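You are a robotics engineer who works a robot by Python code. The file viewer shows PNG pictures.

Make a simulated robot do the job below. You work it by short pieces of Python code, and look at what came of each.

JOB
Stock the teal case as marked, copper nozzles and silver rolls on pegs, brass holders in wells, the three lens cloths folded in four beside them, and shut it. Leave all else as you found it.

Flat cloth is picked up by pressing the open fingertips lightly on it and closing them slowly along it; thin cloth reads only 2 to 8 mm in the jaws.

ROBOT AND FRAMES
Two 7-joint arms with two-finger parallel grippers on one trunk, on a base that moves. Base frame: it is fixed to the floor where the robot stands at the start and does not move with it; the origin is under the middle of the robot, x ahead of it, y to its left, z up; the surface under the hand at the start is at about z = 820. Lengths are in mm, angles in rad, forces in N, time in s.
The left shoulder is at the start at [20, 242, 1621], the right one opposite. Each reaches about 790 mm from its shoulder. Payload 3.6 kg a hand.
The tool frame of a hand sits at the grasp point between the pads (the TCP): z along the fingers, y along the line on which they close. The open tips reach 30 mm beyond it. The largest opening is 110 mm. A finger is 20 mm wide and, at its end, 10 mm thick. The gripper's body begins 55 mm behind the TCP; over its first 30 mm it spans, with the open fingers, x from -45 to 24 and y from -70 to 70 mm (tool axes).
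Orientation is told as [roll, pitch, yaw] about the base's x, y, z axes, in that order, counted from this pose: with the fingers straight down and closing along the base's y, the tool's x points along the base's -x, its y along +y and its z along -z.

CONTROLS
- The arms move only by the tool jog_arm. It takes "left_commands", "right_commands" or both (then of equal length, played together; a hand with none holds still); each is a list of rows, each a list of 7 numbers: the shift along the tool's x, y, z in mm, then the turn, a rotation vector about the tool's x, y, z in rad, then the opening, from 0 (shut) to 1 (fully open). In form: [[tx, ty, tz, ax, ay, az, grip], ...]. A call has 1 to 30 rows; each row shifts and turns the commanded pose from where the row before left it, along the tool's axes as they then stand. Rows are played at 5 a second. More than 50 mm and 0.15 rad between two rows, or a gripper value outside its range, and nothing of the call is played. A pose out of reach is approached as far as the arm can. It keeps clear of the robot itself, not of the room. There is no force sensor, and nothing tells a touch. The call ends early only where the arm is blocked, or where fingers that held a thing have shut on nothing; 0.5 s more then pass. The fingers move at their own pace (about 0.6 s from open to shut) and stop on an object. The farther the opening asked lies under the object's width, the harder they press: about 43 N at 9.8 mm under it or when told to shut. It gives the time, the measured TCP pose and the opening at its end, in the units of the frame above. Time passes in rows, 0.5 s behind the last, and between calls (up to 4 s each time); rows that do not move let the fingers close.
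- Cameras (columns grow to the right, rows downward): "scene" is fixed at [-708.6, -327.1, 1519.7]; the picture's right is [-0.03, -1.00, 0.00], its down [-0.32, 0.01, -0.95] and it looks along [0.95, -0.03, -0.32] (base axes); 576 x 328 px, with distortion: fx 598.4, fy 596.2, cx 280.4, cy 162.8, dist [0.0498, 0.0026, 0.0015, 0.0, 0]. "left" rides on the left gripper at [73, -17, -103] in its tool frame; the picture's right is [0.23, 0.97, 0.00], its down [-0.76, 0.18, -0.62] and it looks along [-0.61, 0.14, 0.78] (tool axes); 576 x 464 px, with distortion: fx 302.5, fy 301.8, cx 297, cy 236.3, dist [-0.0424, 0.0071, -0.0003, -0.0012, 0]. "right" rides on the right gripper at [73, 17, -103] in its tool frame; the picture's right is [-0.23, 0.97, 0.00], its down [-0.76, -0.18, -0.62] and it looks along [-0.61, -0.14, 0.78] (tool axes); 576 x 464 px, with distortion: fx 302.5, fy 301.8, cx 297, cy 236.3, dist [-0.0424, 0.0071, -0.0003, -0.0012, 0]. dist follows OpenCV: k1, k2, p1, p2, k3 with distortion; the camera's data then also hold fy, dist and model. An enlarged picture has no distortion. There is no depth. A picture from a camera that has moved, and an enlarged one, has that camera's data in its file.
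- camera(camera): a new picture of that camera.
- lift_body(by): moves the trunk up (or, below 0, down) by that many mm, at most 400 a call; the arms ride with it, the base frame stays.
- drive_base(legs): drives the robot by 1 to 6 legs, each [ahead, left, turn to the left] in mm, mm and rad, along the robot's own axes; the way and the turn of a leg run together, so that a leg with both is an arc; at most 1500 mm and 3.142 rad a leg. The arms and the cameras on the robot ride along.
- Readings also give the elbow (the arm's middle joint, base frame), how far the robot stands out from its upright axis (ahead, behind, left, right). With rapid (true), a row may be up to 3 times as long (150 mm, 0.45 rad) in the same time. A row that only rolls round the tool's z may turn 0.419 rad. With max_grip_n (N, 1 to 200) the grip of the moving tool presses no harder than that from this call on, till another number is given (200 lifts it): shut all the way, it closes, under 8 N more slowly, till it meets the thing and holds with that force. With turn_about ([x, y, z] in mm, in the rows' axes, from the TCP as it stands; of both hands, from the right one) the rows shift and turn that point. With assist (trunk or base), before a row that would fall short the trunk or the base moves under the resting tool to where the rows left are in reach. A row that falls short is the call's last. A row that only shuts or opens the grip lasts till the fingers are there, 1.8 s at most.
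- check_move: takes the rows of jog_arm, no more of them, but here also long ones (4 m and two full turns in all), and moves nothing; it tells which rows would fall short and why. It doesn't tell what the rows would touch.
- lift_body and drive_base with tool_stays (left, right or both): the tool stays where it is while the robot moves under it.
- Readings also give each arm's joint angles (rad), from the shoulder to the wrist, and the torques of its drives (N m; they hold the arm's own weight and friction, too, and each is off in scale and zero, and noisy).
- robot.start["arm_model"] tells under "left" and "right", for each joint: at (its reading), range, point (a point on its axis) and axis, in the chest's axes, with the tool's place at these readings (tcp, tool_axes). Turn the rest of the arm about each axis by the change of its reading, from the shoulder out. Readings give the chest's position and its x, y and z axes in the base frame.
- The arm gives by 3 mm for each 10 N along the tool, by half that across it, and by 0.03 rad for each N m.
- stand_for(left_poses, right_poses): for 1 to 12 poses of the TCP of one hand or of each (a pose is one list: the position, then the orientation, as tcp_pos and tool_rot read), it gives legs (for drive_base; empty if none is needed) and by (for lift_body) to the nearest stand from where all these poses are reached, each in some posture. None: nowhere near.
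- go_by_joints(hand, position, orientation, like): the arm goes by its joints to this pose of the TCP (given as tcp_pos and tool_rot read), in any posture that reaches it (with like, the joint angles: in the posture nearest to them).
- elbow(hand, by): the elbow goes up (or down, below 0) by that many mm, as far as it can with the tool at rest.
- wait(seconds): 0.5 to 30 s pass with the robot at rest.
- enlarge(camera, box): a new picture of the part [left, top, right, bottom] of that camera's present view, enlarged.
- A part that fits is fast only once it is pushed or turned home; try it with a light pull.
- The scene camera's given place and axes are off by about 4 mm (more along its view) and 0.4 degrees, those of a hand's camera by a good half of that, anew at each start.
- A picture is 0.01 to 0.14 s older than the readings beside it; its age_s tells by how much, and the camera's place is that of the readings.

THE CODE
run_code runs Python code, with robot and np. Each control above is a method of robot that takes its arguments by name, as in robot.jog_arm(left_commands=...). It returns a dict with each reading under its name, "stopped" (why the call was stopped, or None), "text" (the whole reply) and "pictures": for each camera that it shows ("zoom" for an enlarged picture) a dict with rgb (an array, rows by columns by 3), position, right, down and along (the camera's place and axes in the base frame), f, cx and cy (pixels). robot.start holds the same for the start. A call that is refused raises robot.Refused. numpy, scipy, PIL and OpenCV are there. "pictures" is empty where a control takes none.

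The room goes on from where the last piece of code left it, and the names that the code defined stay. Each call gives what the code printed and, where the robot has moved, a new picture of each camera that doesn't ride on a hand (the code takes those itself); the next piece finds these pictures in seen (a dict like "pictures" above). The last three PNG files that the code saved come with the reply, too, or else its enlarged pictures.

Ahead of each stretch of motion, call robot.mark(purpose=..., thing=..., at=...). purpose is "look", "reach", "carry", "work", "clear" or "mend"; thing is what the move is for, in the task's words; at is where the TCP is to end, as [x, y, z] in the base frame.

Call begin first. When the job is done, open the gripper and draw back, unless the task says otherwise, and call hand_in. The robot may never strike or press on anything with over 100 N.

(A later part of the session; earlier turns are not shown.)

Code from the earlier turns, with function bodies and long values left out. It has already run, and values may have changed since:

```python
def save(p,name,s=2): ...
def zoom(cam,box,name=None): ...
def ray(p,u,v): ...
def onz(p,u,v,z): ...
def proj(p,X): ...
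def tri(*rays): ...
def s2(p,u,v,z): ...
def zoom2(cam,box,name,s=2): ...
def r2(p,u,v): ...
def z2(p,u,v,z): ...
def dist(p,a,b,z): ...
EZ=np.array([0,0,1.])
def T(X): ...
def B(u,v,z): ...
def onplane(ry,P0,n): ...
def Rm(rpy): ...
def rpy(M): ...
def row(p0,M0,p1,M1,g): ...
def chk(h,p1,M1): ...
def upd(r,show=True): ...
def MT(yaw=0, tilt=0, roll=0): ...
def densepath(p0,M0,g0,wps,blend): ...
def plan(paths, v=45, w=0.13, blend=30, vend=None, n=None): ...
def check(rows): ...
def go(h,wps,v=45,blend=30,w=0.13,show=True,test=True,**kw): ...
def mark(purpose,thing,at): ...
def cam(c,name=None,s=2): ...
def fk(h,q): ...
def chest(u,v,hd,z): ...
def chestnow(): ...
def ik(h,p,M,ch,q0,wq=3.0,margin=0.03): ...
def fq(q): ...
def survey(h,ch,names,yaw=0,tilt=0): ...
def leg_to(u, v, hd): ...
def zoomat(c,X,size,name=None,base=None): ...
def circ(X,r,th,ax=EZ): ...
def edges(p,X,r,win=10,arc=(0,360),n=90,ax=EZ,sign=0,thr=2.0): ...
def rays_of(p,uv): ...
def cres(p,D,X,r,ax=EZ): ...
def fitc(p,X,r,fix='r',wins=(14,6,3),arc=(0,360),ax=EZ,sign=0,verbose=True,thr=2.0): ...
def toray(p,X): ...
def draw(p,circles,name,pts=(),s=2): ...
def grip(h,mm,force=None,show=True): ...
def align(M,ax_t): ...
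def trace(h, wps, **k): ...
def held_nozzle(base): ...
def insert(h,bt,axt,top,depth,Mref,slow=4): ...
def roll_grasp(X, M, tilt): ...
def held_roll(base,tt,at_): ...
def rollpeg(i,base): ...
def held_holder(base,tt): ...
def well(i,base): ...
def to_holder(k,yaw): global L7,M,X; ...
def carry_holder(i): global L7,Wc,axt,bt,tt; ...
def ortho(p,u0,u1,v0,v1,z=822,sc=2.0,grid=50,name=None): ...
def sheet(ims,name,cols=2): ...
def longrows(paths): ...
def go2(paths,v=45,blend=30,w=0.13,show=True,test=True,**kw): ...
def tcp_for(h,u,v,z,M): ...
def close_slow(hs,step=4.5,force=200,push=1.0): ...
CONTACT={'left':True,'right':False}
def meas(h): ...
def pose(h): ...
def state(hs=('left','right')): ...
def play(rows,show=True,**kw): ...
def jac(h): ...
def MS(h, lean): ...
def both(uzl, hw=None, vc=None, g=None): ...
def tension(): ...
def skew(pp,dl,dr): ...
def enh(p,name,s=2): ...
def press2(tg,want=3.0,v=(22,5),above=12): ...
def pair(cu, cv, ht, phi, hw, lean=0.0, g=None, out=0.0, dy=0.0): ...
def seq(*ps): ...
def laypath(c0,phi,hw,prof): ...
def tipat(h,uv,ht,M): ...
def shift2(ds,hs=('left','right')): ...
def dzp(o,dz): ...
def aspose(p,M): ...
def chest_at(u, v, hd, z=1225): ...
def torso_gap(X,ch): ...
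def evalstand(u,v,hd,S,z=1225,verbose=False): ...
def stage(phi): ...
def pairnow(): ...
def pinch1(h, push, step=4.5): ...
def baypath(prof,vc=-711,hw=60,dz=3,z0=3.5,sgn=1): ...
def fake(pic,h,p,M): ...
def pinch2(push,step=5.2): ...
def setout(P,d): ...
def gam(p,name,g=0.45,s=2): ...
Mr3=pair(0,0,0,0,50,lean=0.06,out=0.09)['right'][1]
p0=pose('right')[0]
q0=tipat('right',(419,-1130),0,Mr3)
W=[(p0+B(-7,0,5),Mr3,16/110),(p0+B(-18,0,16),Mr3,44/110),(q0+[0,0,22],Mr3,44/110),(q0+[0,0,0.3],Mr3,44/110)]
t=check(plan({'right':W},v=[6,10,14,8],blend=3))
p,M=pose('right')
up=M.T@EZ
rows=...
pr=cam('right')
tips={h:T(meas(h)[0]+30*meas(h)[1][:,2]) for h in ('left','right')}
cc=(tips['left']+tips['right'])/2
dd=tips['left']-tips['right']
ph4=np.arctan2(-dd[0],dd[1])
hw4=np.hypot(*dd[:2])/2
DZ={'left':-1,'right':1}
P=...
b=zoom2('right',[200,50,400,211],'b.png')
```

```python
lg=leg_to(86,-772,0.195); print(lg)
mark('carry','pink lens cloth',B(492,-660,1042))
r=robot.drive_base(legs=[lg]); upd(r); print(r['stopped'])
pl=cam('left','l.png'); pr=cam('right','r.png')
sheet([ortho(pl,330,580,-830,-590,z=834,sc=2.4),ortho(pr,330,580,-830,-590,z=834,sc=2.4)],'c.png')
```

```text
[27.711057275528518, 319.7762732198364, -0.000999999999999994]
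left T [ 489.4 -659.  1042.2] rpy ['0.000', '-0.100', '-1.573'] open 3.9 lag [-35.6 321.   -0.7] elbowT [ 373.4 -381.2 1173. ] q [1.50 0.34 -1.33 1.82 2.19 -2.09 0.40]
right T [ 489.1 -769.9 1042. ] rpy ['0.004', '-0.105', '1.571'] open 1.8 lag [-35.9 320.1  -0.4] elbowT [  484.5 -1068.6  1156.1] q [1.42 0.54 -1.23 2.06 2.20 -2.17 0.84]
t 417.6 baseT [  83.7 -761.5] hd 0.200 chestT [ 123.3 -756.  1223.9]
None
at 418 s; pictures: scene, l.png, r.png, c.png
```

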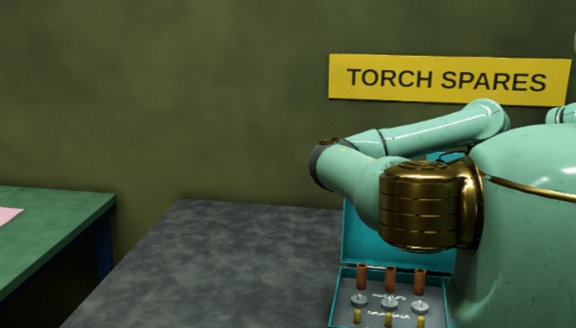

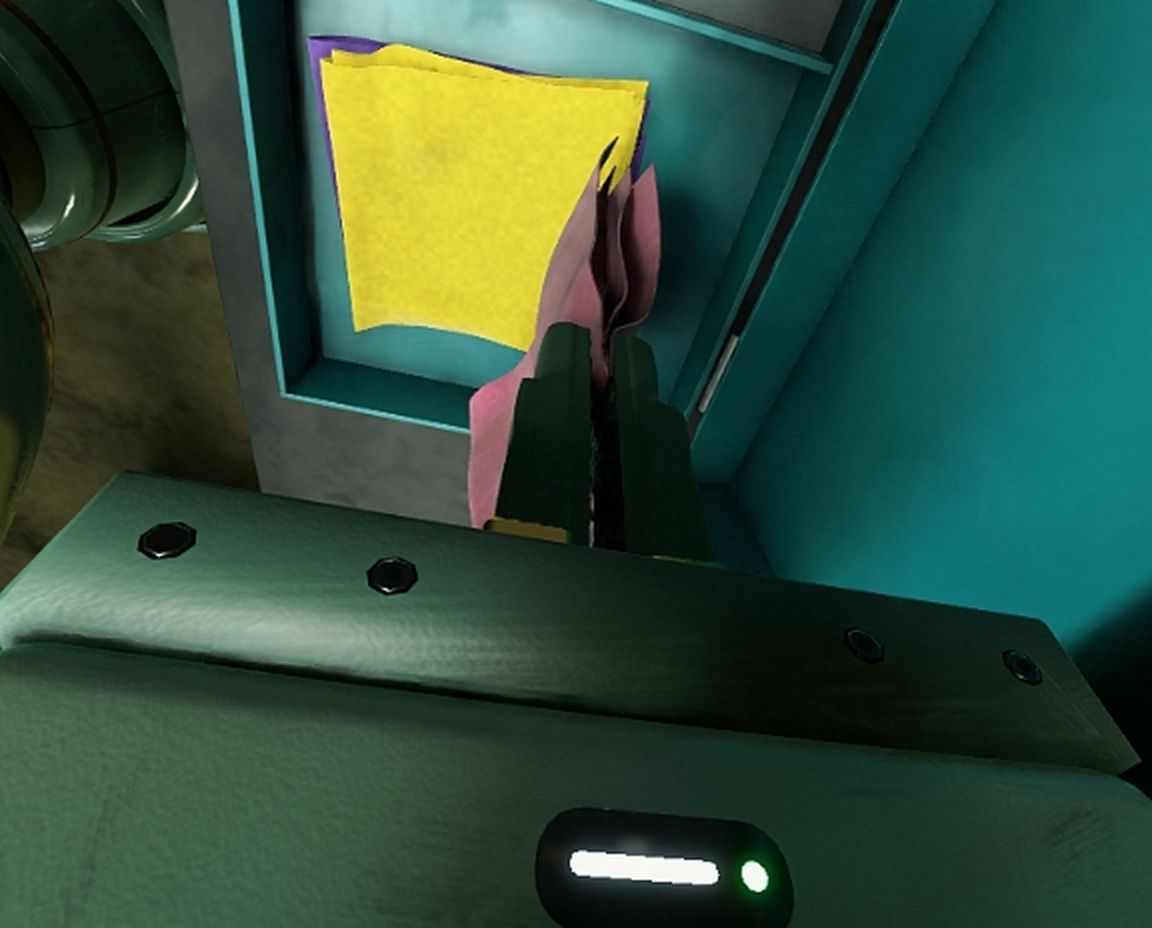

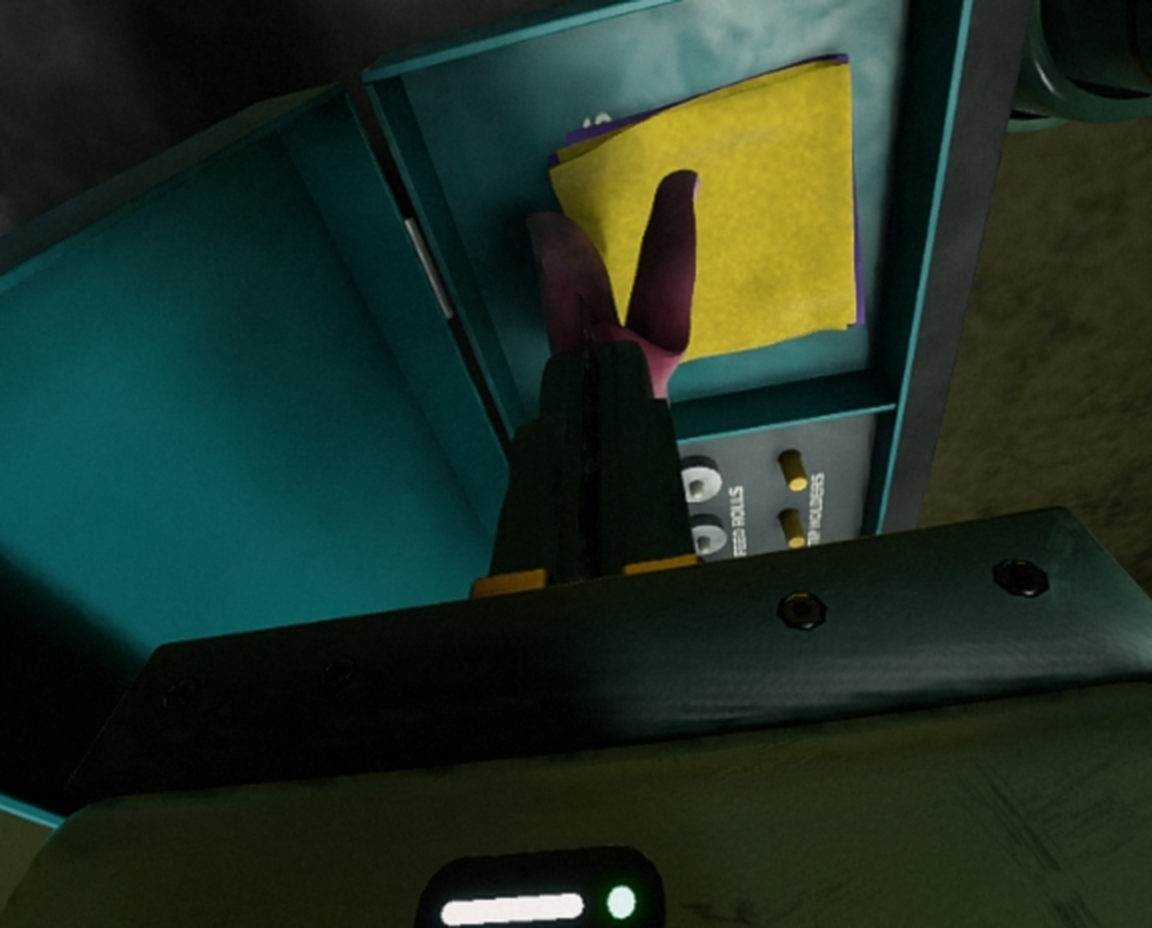

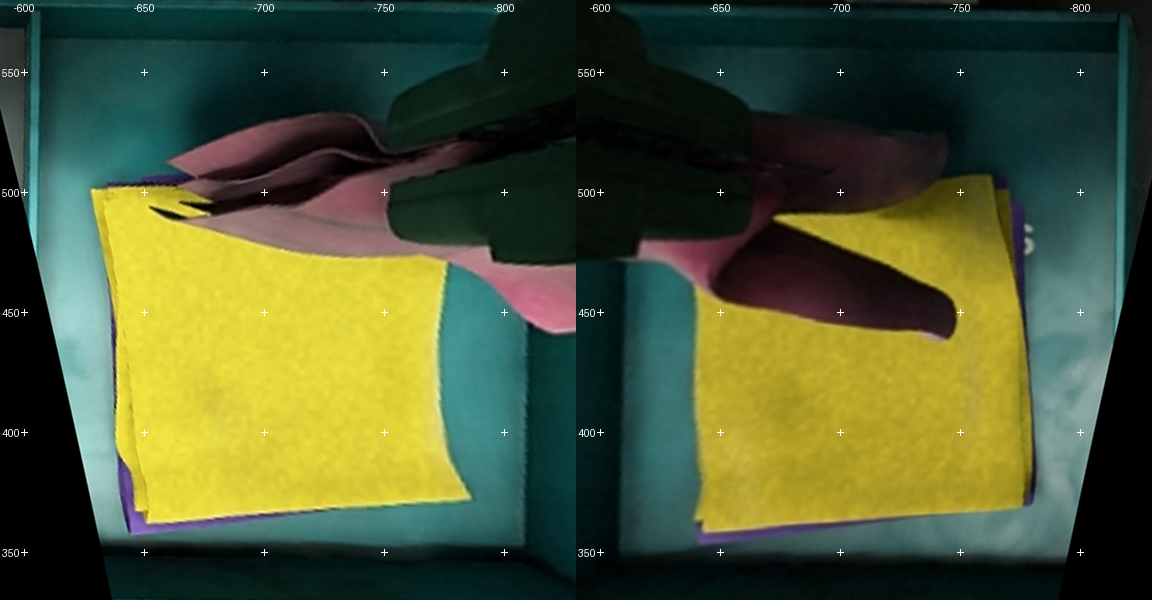

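```python
P1=baypath([(520,150,0.05,1,None),(553,136,0.22,1,None),(556,120,0.26,1,None)],vc=-712,hw=hw4,dz=0.01,sgn=1)
mark('carry','pink lens cloth',P1['left'][-1][0])
go2(P1,v=[30,22,14],blend=8)
pl=cam('left','l.png'); pr=cam('right'); gam(pr,'r.png',0.7)
```

```text
left T [ 547.4 -656.3  974.7] rpy ['0.260', '-0.099', '-1.571'] open 3.7 lag [-0.9  0.7  0.4] elbowT [ 357.6 -389.8 1107. ] q [1.27 0.32 -1.28 1.76 1.64 -1.93 0.20]
right T [ 548.1 -766.8  971.5] rpy ['-0.263', '-0.101', '1.572'] open 1.8 lag [-0.2  0.1 -0.4] elbowT [  463.3 -1066.   1090.9] q [1.17 0.51 -1.20 1.99 1.66 -2.12 0.66]
t 420.4 baseT [  83.8 -761.9] hd 0.200 chestT [ 123.  -755.7 1224.2]
at 421 s; pictures: scene, l.png, r.png
```

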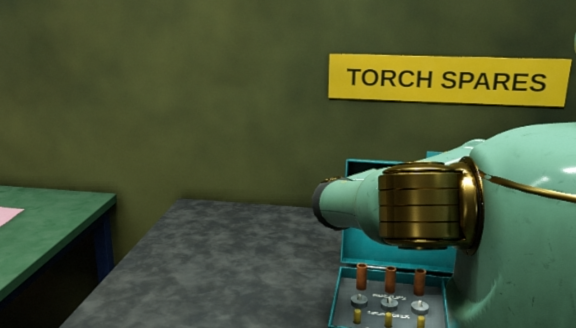

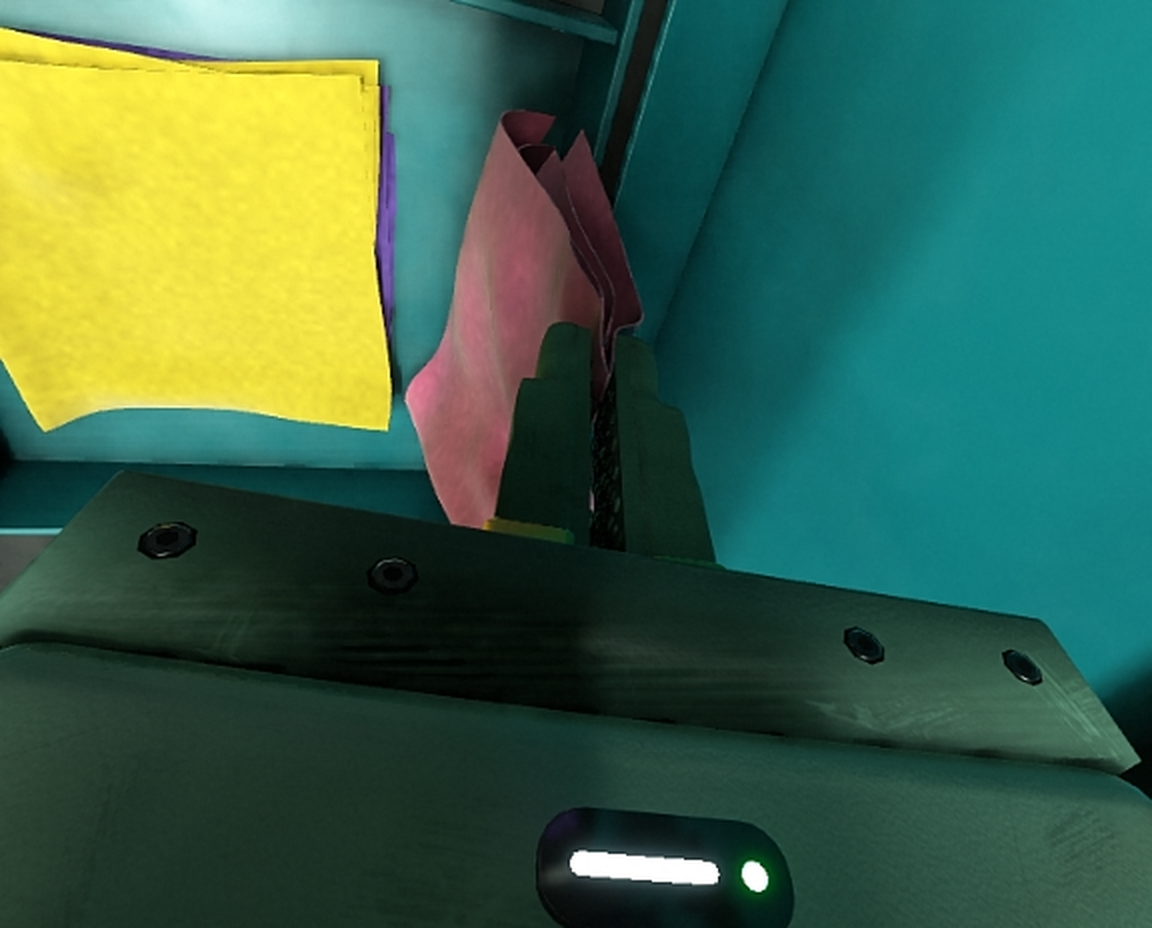

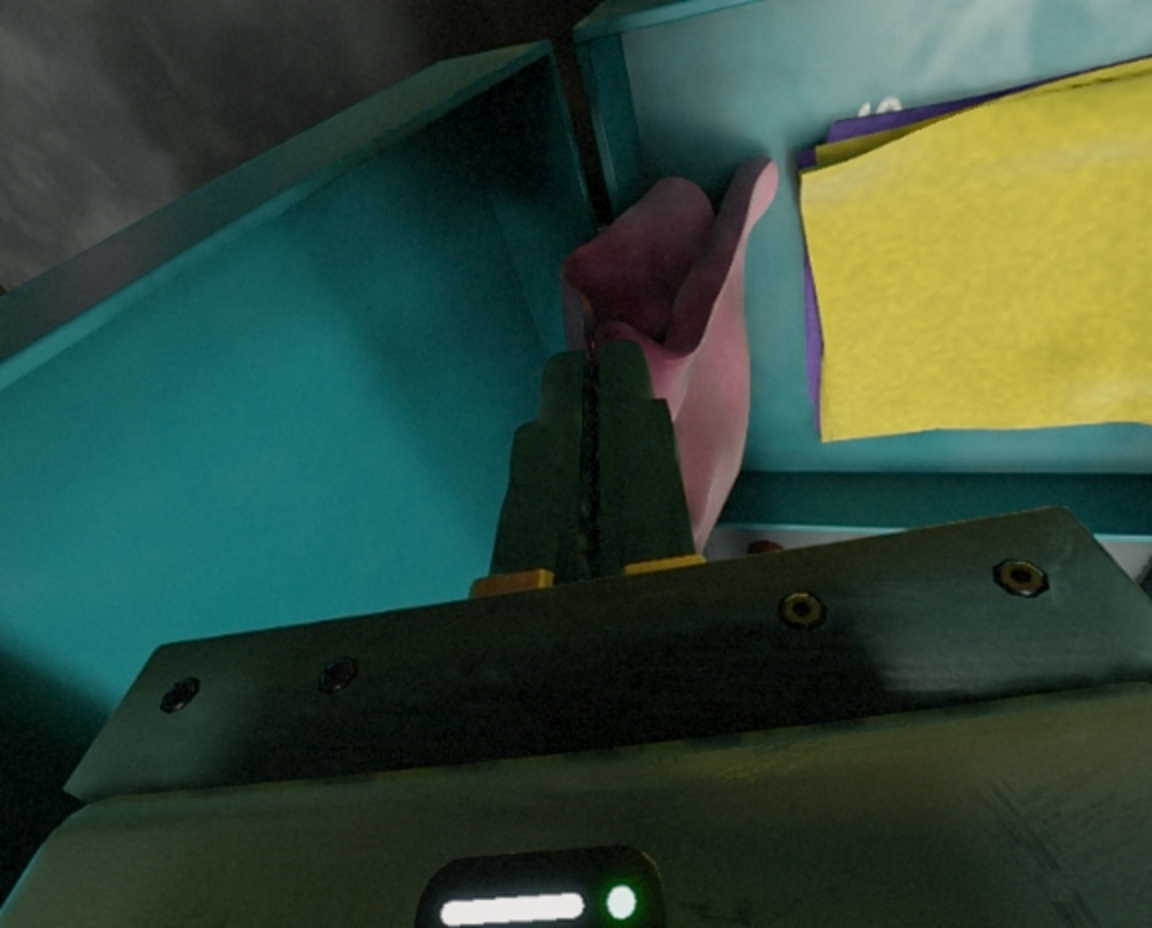

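```python
def bp(u,ht,ln,f,g=None,vc=-712): return pair(u,vc,3.5+ht,f,hw4,lean=ln,out=0.1,g=g,dy=-f)
P2=seq(bp(546,112,0.27,0),bp(500,97,0.28,-0.02),bp(445,61,0.28,-0.05),bp(388,19,0.15,-0.09))
mark('carry','pink lens cloth',P2['left'][-1][0])
go2(P2,v=[14,26,28,24],blend=8)
pl=cam('left','l.png'); pr=cam('right'); gam(pr,'r.png',0.7)
```

```text
left T [ 388.2 -657.5  874.1] rpy ['0.152', '-0.100', '-1.573'] open 3.9 lag [-0.  -0.3  0.1] elbowT [ 293.6 -358.  1037.9] q [0.99 0.47 -1.48 2.17 1.43 -1.94 0.48]
right T [ 378.9 -766.5  872.7] rpy ['-0.152', '-0.098', '1.569'] open 2.1 lag [0.1 0.3 1.2] elbowT [  419.2 -1063.6  1021. ] q [0.92 0.48 -1.49 2.28 1.42 -2.14 1.04]
t 423.4 baseT [  83.8 -761.9] hd 0.200 chestT [ 123.2 -755.5 1223.8]
at 424 s; pictures: scene, l.png, r.png
```

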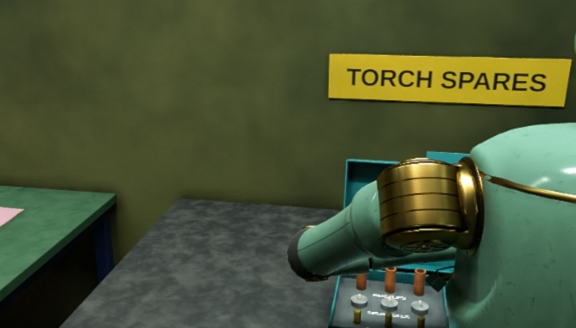

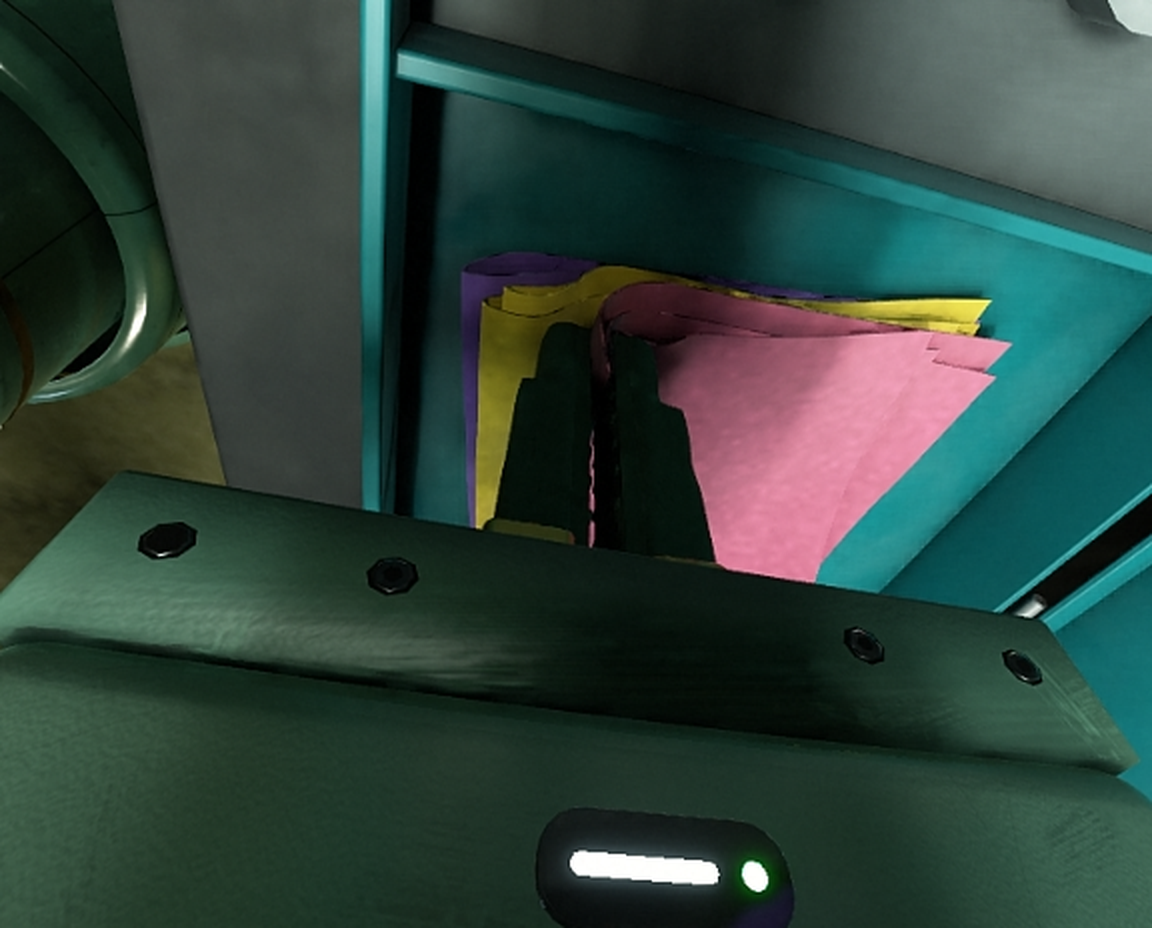

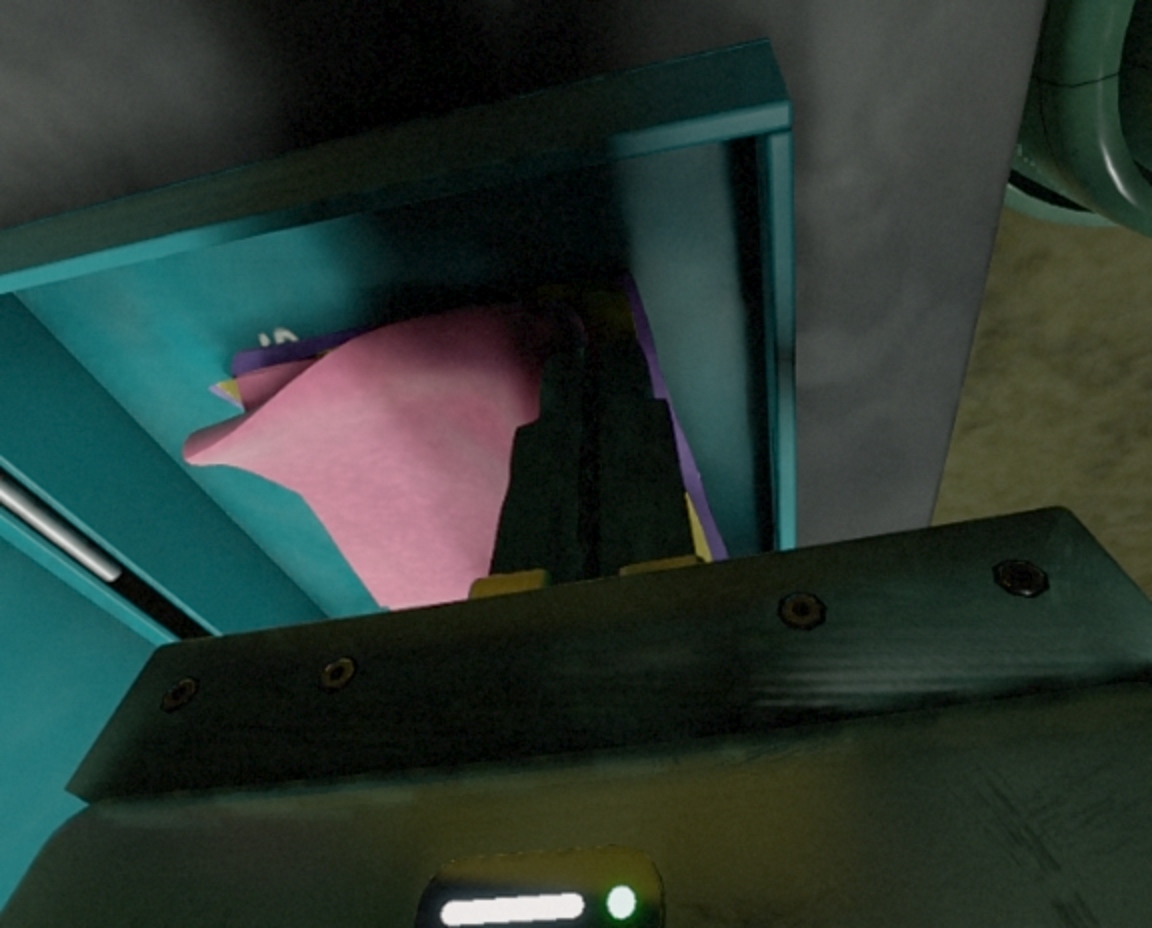

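```python
P3=seq(bp(387,20,0.13,-0.09,14),bp(379,34,0.07,-0.09,17),bp(371,60,0.0,-0.09,18),bp(420,105,0.0,0,None))
P3['left'][-1]=P3['left'][-1][:2]+(90/110,); P3['right'][-1]=P3['right'][-1][:2]+(90/110,)
mark('clear','pink lens cloth',P3['left'][-1][0])
go2(P3,v=[10,12,16,35],blend=6)
pl=cam('left','l.png'); pr=cam('right'); gam(pr,'r.png',0.7)
sheet([ortho(pl,330,580,-830,-590,z=838,sc=2.4,grid=25),ortho(pr,330,580,-830,-590,z=838,sc=2.4,grid=25)],'c.png')
```

```text
left T [ 420.4 -656.6  959. ] rpy ['0.002', '-0.101', '-1.569'] open 89.7 lag [ 0.4  0.3 -1.4] elbowT [ 341.8 -362.9 1105. ] q [1.26 0.42 -1.38 2.08 1.93 -2.04 0.51]
right T [ 419.6 -766.7  956.4] rpy ['0.009', '-0.101', '1.571'] open 89.9 lag [-0.4  0.3 -1.5] elbowT [  459.3 -1065.8  1081.9] q [1.15 0.51 -1.31 2.23 1.92 -2.15 0.98]
t 426.3 baseT [  83.8 -761.9] hd 0.200 chestT [ 123.2 -755.6 1223.7]
at 426 s; pictures: scene, l.png, r.png, c.png
```

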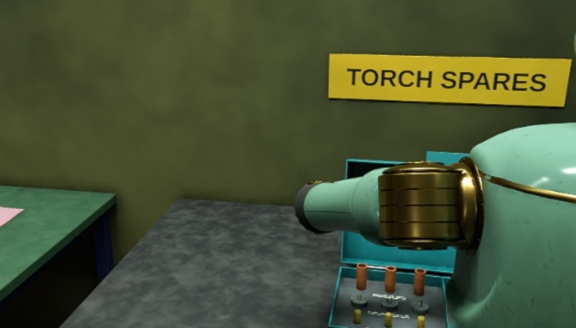

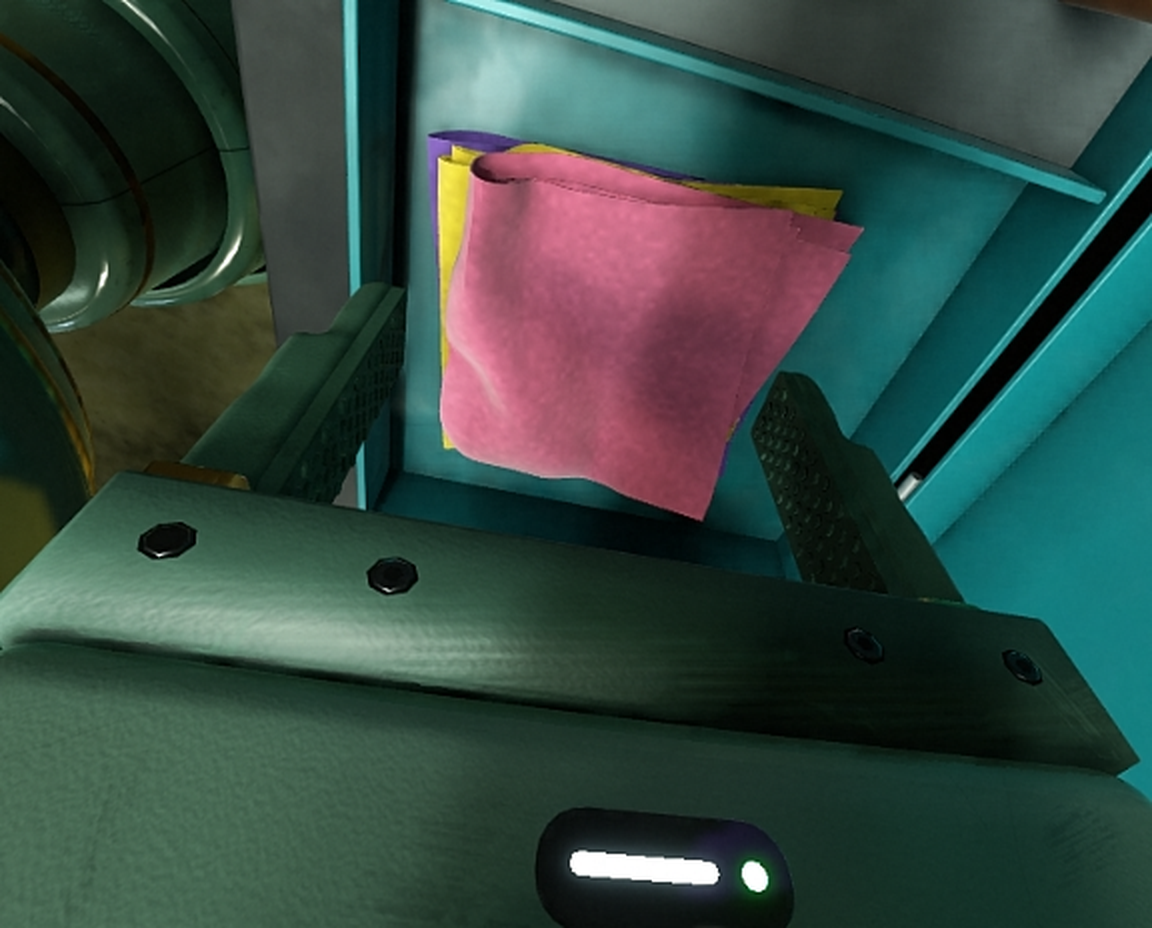

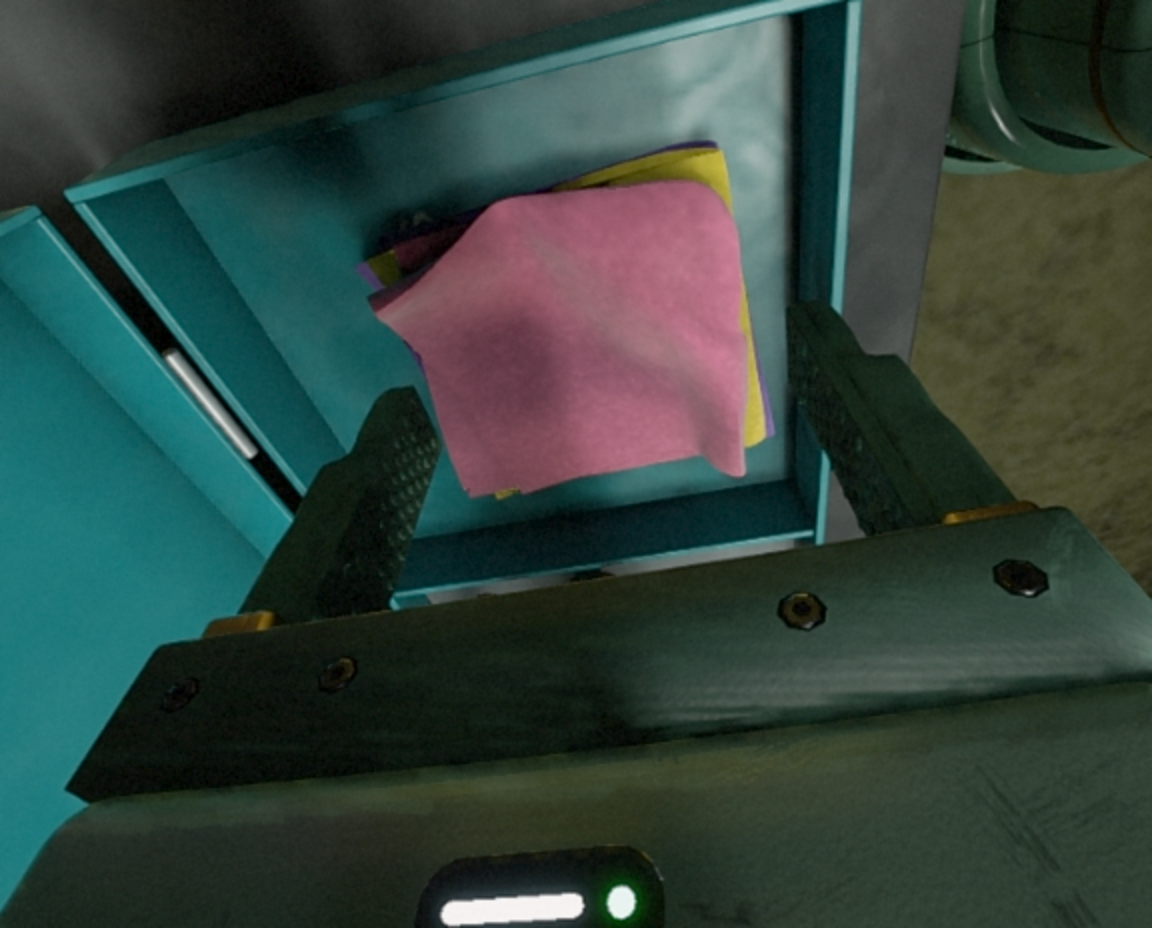

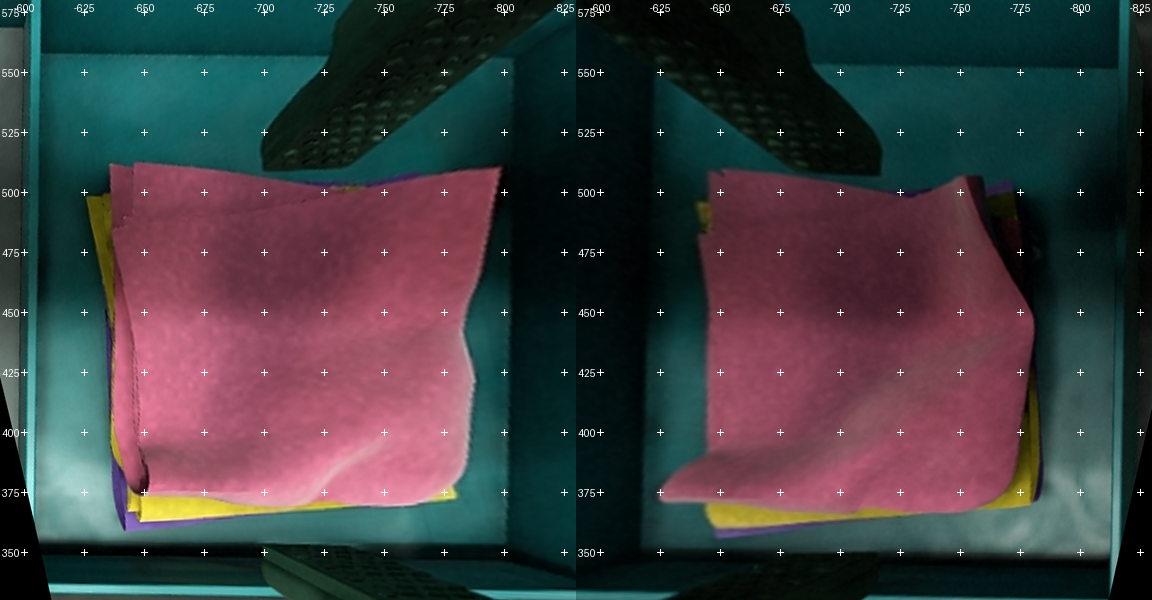

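```python
a=zoom2('left',[205,50,445,243],'a.png'); b=zoom('right',[165,60,405,253]); gam(b,'b.png',0.7)
```

```text
at 426 s; pictures: a.png, b.png
```

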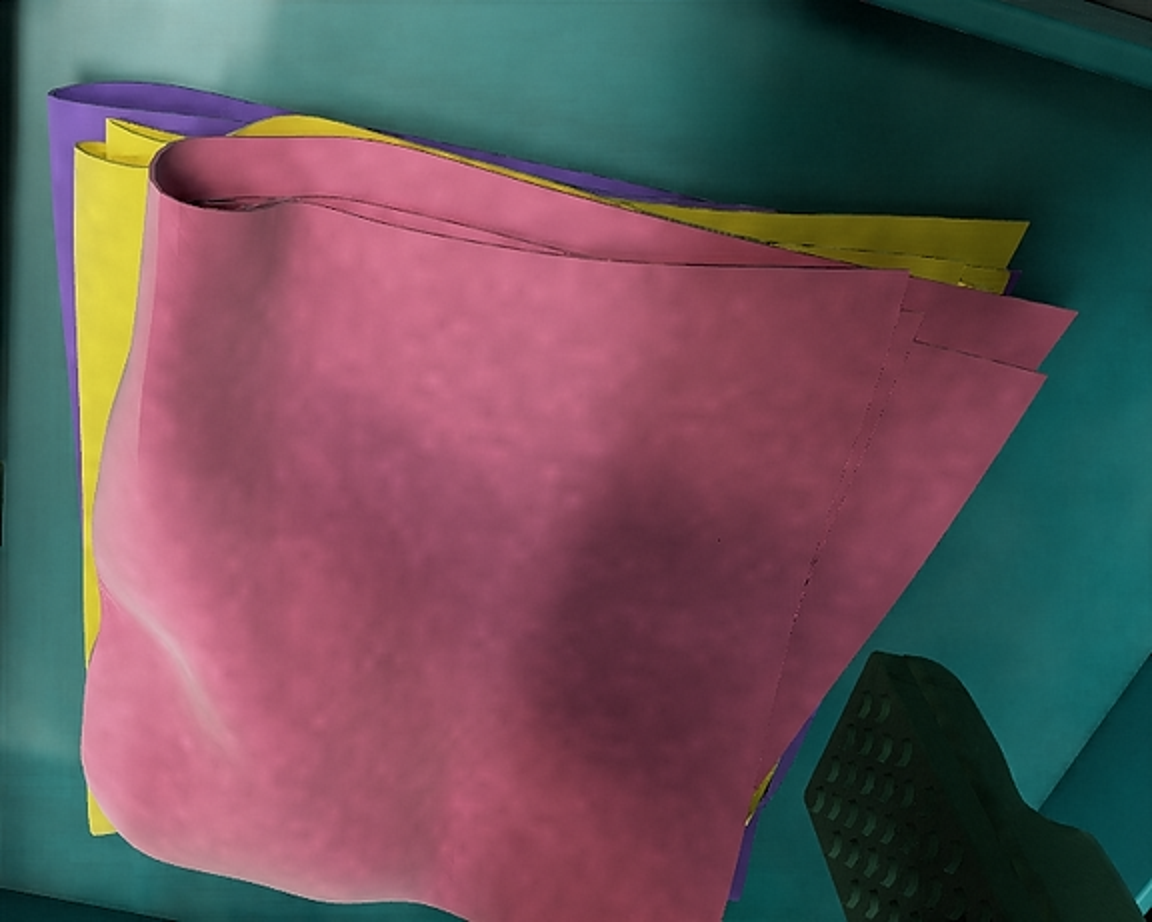

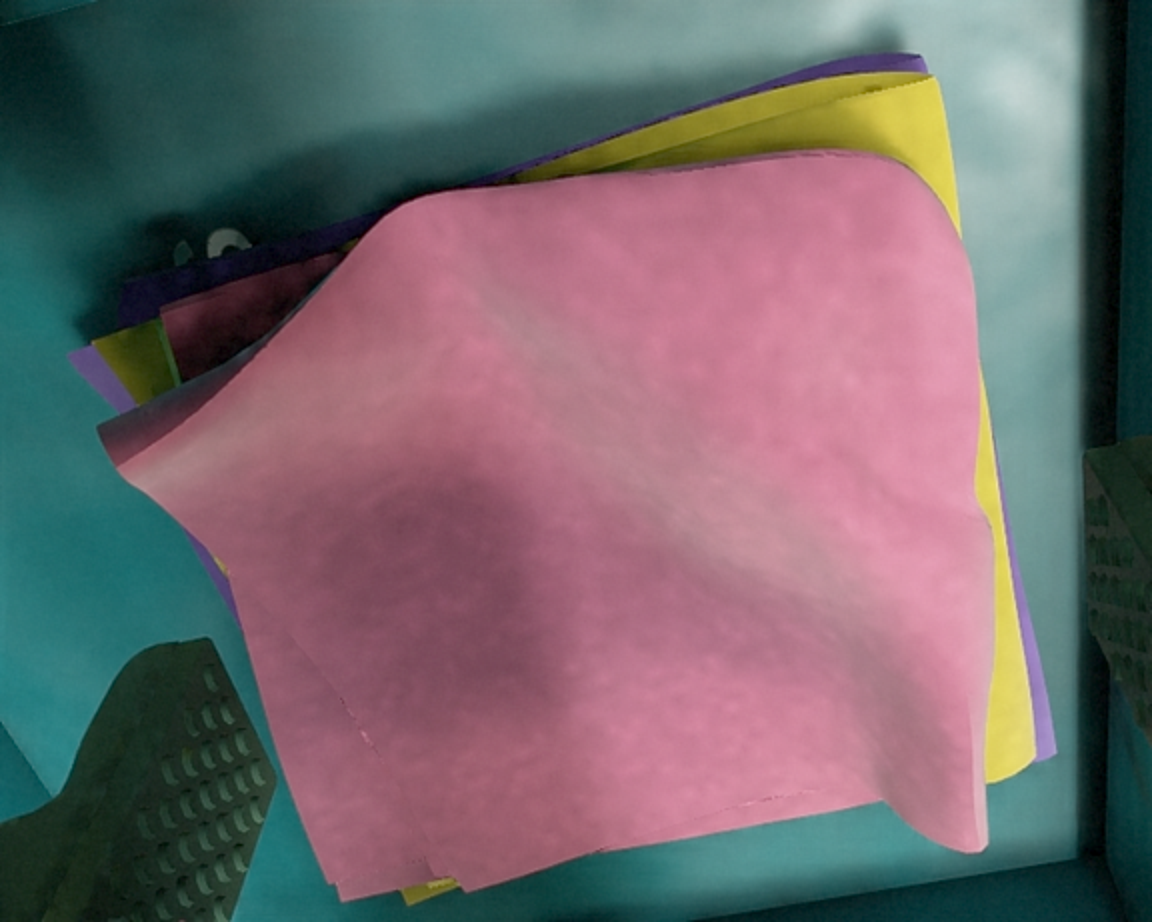

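```python
for nm_,l_,r_ in (('closed corner',(703,520),(376,314)),('crease loop',(484,181),(738,476)),('top corner',(789,210),(523,492)),('bottom corner',(863,227),(471,497)),('third corner',(850,253),(469,489)),('yellow corner',(841,190),(500,500))):
    X,e_=tri(r2(pl,*l_),r2(pr,*r_)); print(nm_,T(X),np.round(e_,1))
```

```text
closed corner [ 493.6 -765.2  868.8] [1.8 1.8]
crease loop [ 378.9 -645.4  857.3] [1.8 1.8]
top corner [ 483.8 -637.7  833.9] [0.8 0.8]
bottom corner [ 513.3 -637.5  830.6] [1.6 1.6]
third corner [ 511.1 -646.4  834.1] [2.2 2.2]
yellow corner [ 500.6 -628.4  827.4] [1.4 1.4]
at 426 s; pictures: none, as the robot has not moved
```

```python
Ml4=pair(0,0,0,0,50,lean=-0.08,out=0.12)['left'][1]; Mr4=pair(0,0,0,0,50,lean=0.0,out=0.18)['right'][1]
ql=tipat('left',(454,-657),11,Ml4); qr=tipat('right',(449,-753),16.5,Mr4)
P={'left':[(ql+[0,0,50],Ml4,100/110),(ql+[0,0,14],Ml4,100/110),(ql,Ml4,100/110)],'right':[(qr+[0,0,50],Mr4,70/110),(qr+[0,0,12],Mr4,70/110),(qr,Mr4,70/110)]}
t=check(plan(P,v=[30,16,6],blend=10)); print(t)
if 'every row' in t:
    mark('work','fold pink lens cloth',ql)
    go2(P,v=[30,16,6],blend=10)
    CONTACT['left']=CONTACT['right']=True
    pl=cam('left','l.png'); pr=cam('right'); gam(pr,'r.png',0.7)
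```

```text
every row is in reach
left T [ 457.1 -656.3  864.4] rpy ['-0.079', '-0.117', '-1.573'] open 100.7 lag [-0.3 -0.3  1.7] elbowT [ 322.3 -386.7 1048.2] q [1.06 0.35 -1.36 1.75 1.73 -1.92 0.15]
right T [ 451.5 -759.5  868.1] rpy ['-0.008', '-0.181', '1.578'] open 69.5 lag [0.3 0.3 2.6] elbowT [  409.  -1078.2  1015.8] q [0.84 0.52 -1.20 2.04 1.51 -1.94 0.56]
t 428.8 baseT [  83.8 -761.9] hd 0.200 chestT [ 122.4 -755.9 1223.6]
at 429 s; pictures: scene, l.png, r.png
```

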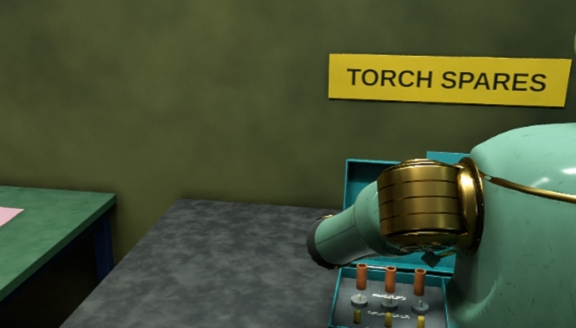

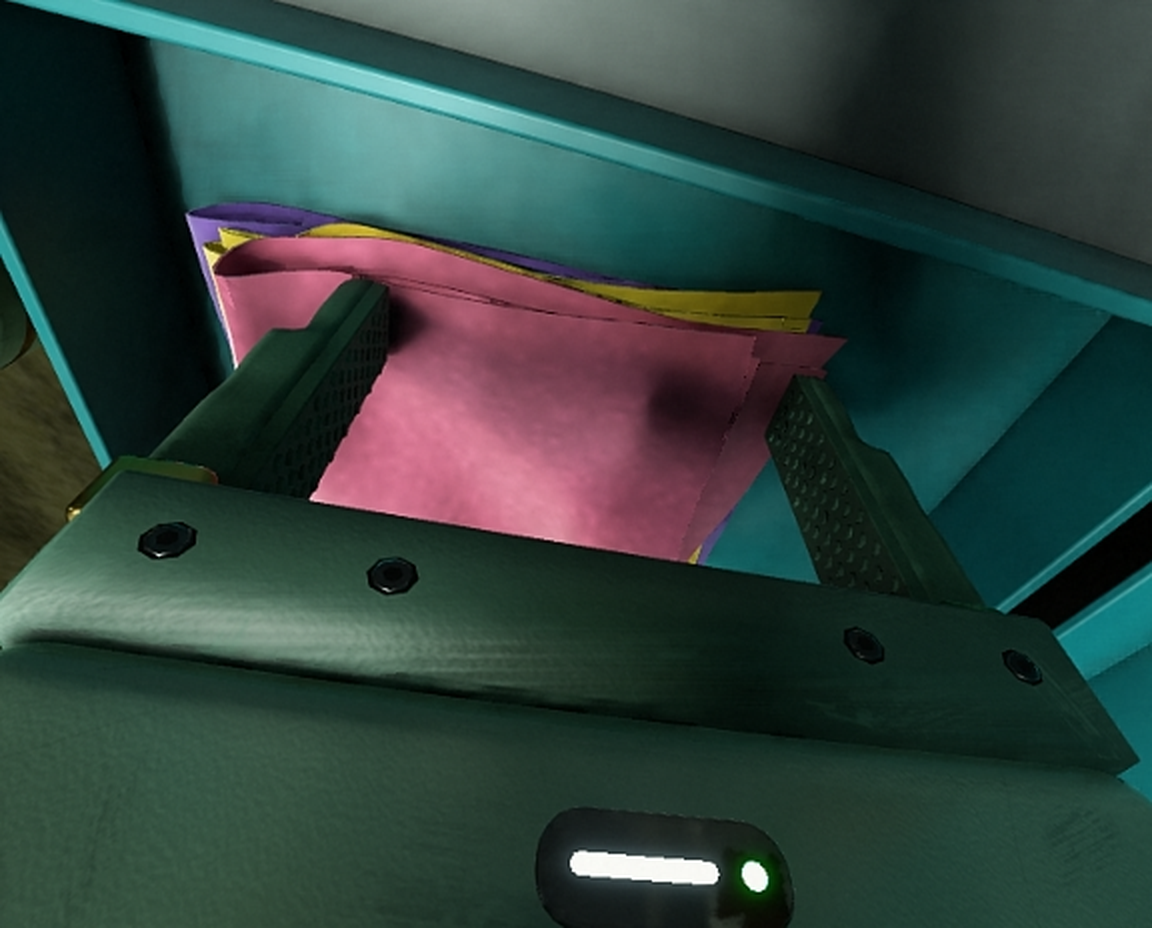

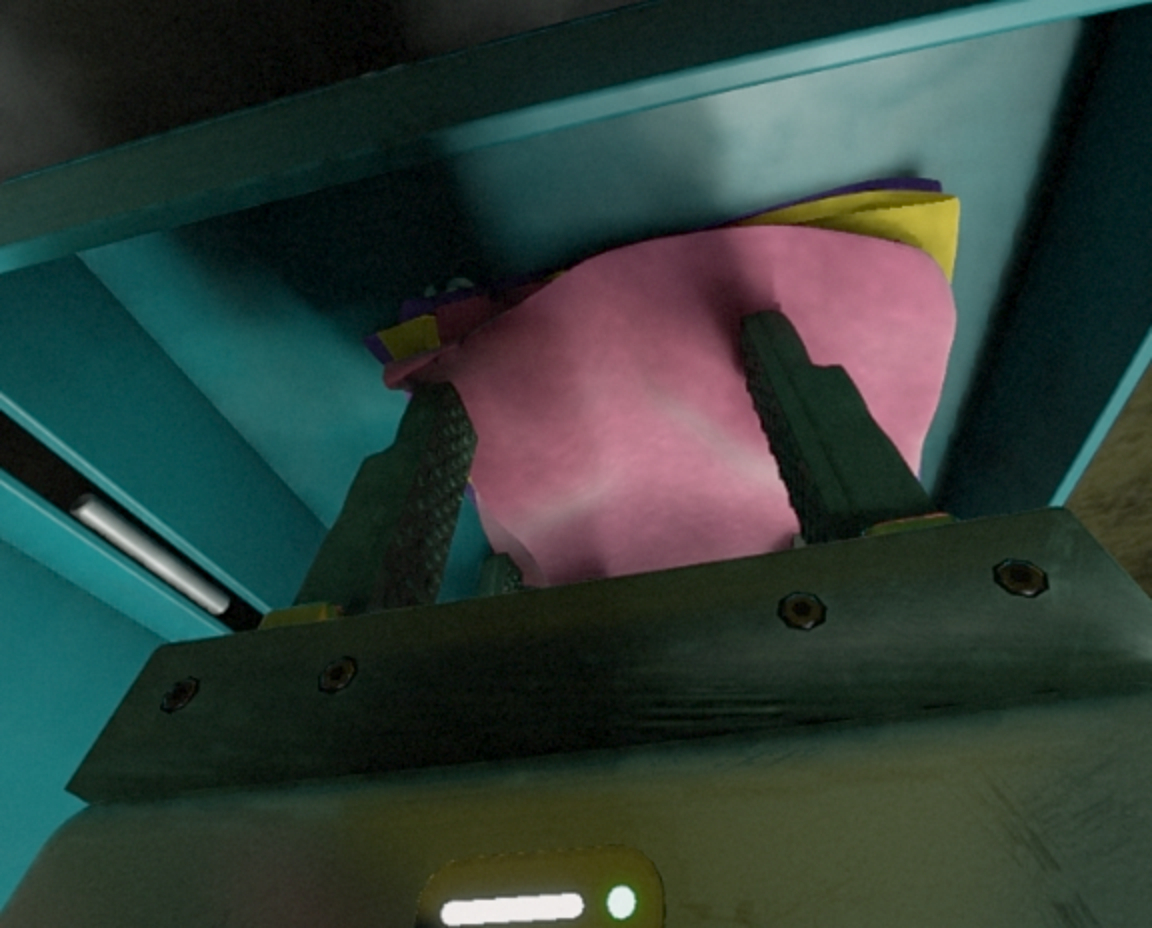

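```python
state()
import inspect
pl=cam('left','l.png'); pr=cam('right','r.png'); ps=cam('scene','s.png')
```

```text
left T [ 457.1 -656.3  864.4] rpy ['-0.079', '-0.117', '-1.573'] open 100.7 lag [-0.3 -0.3  1.7] elbowT [ 322.3 -386.7 1048.2] q [1.06 0.35 -1.36 1.75 1.73 -1.92 0.15]
right T [ 451.5 -759.5  868.1] rpy ['-0.008', '-0.181', '1.578'] open 69.5 lag [0.3 0.3 2.6] elbowT [  409.  -1078.2  1015.8] q [0.84 0.52 -1.20 2.04 1.51 -1.94 0.56]
t 428.8 baseT [  83.8 -761.9] hd 0.200 chestT [ 122.4 -755.9 1223.6]
at 429 s; pictures: l.png, r.png, s.png
```

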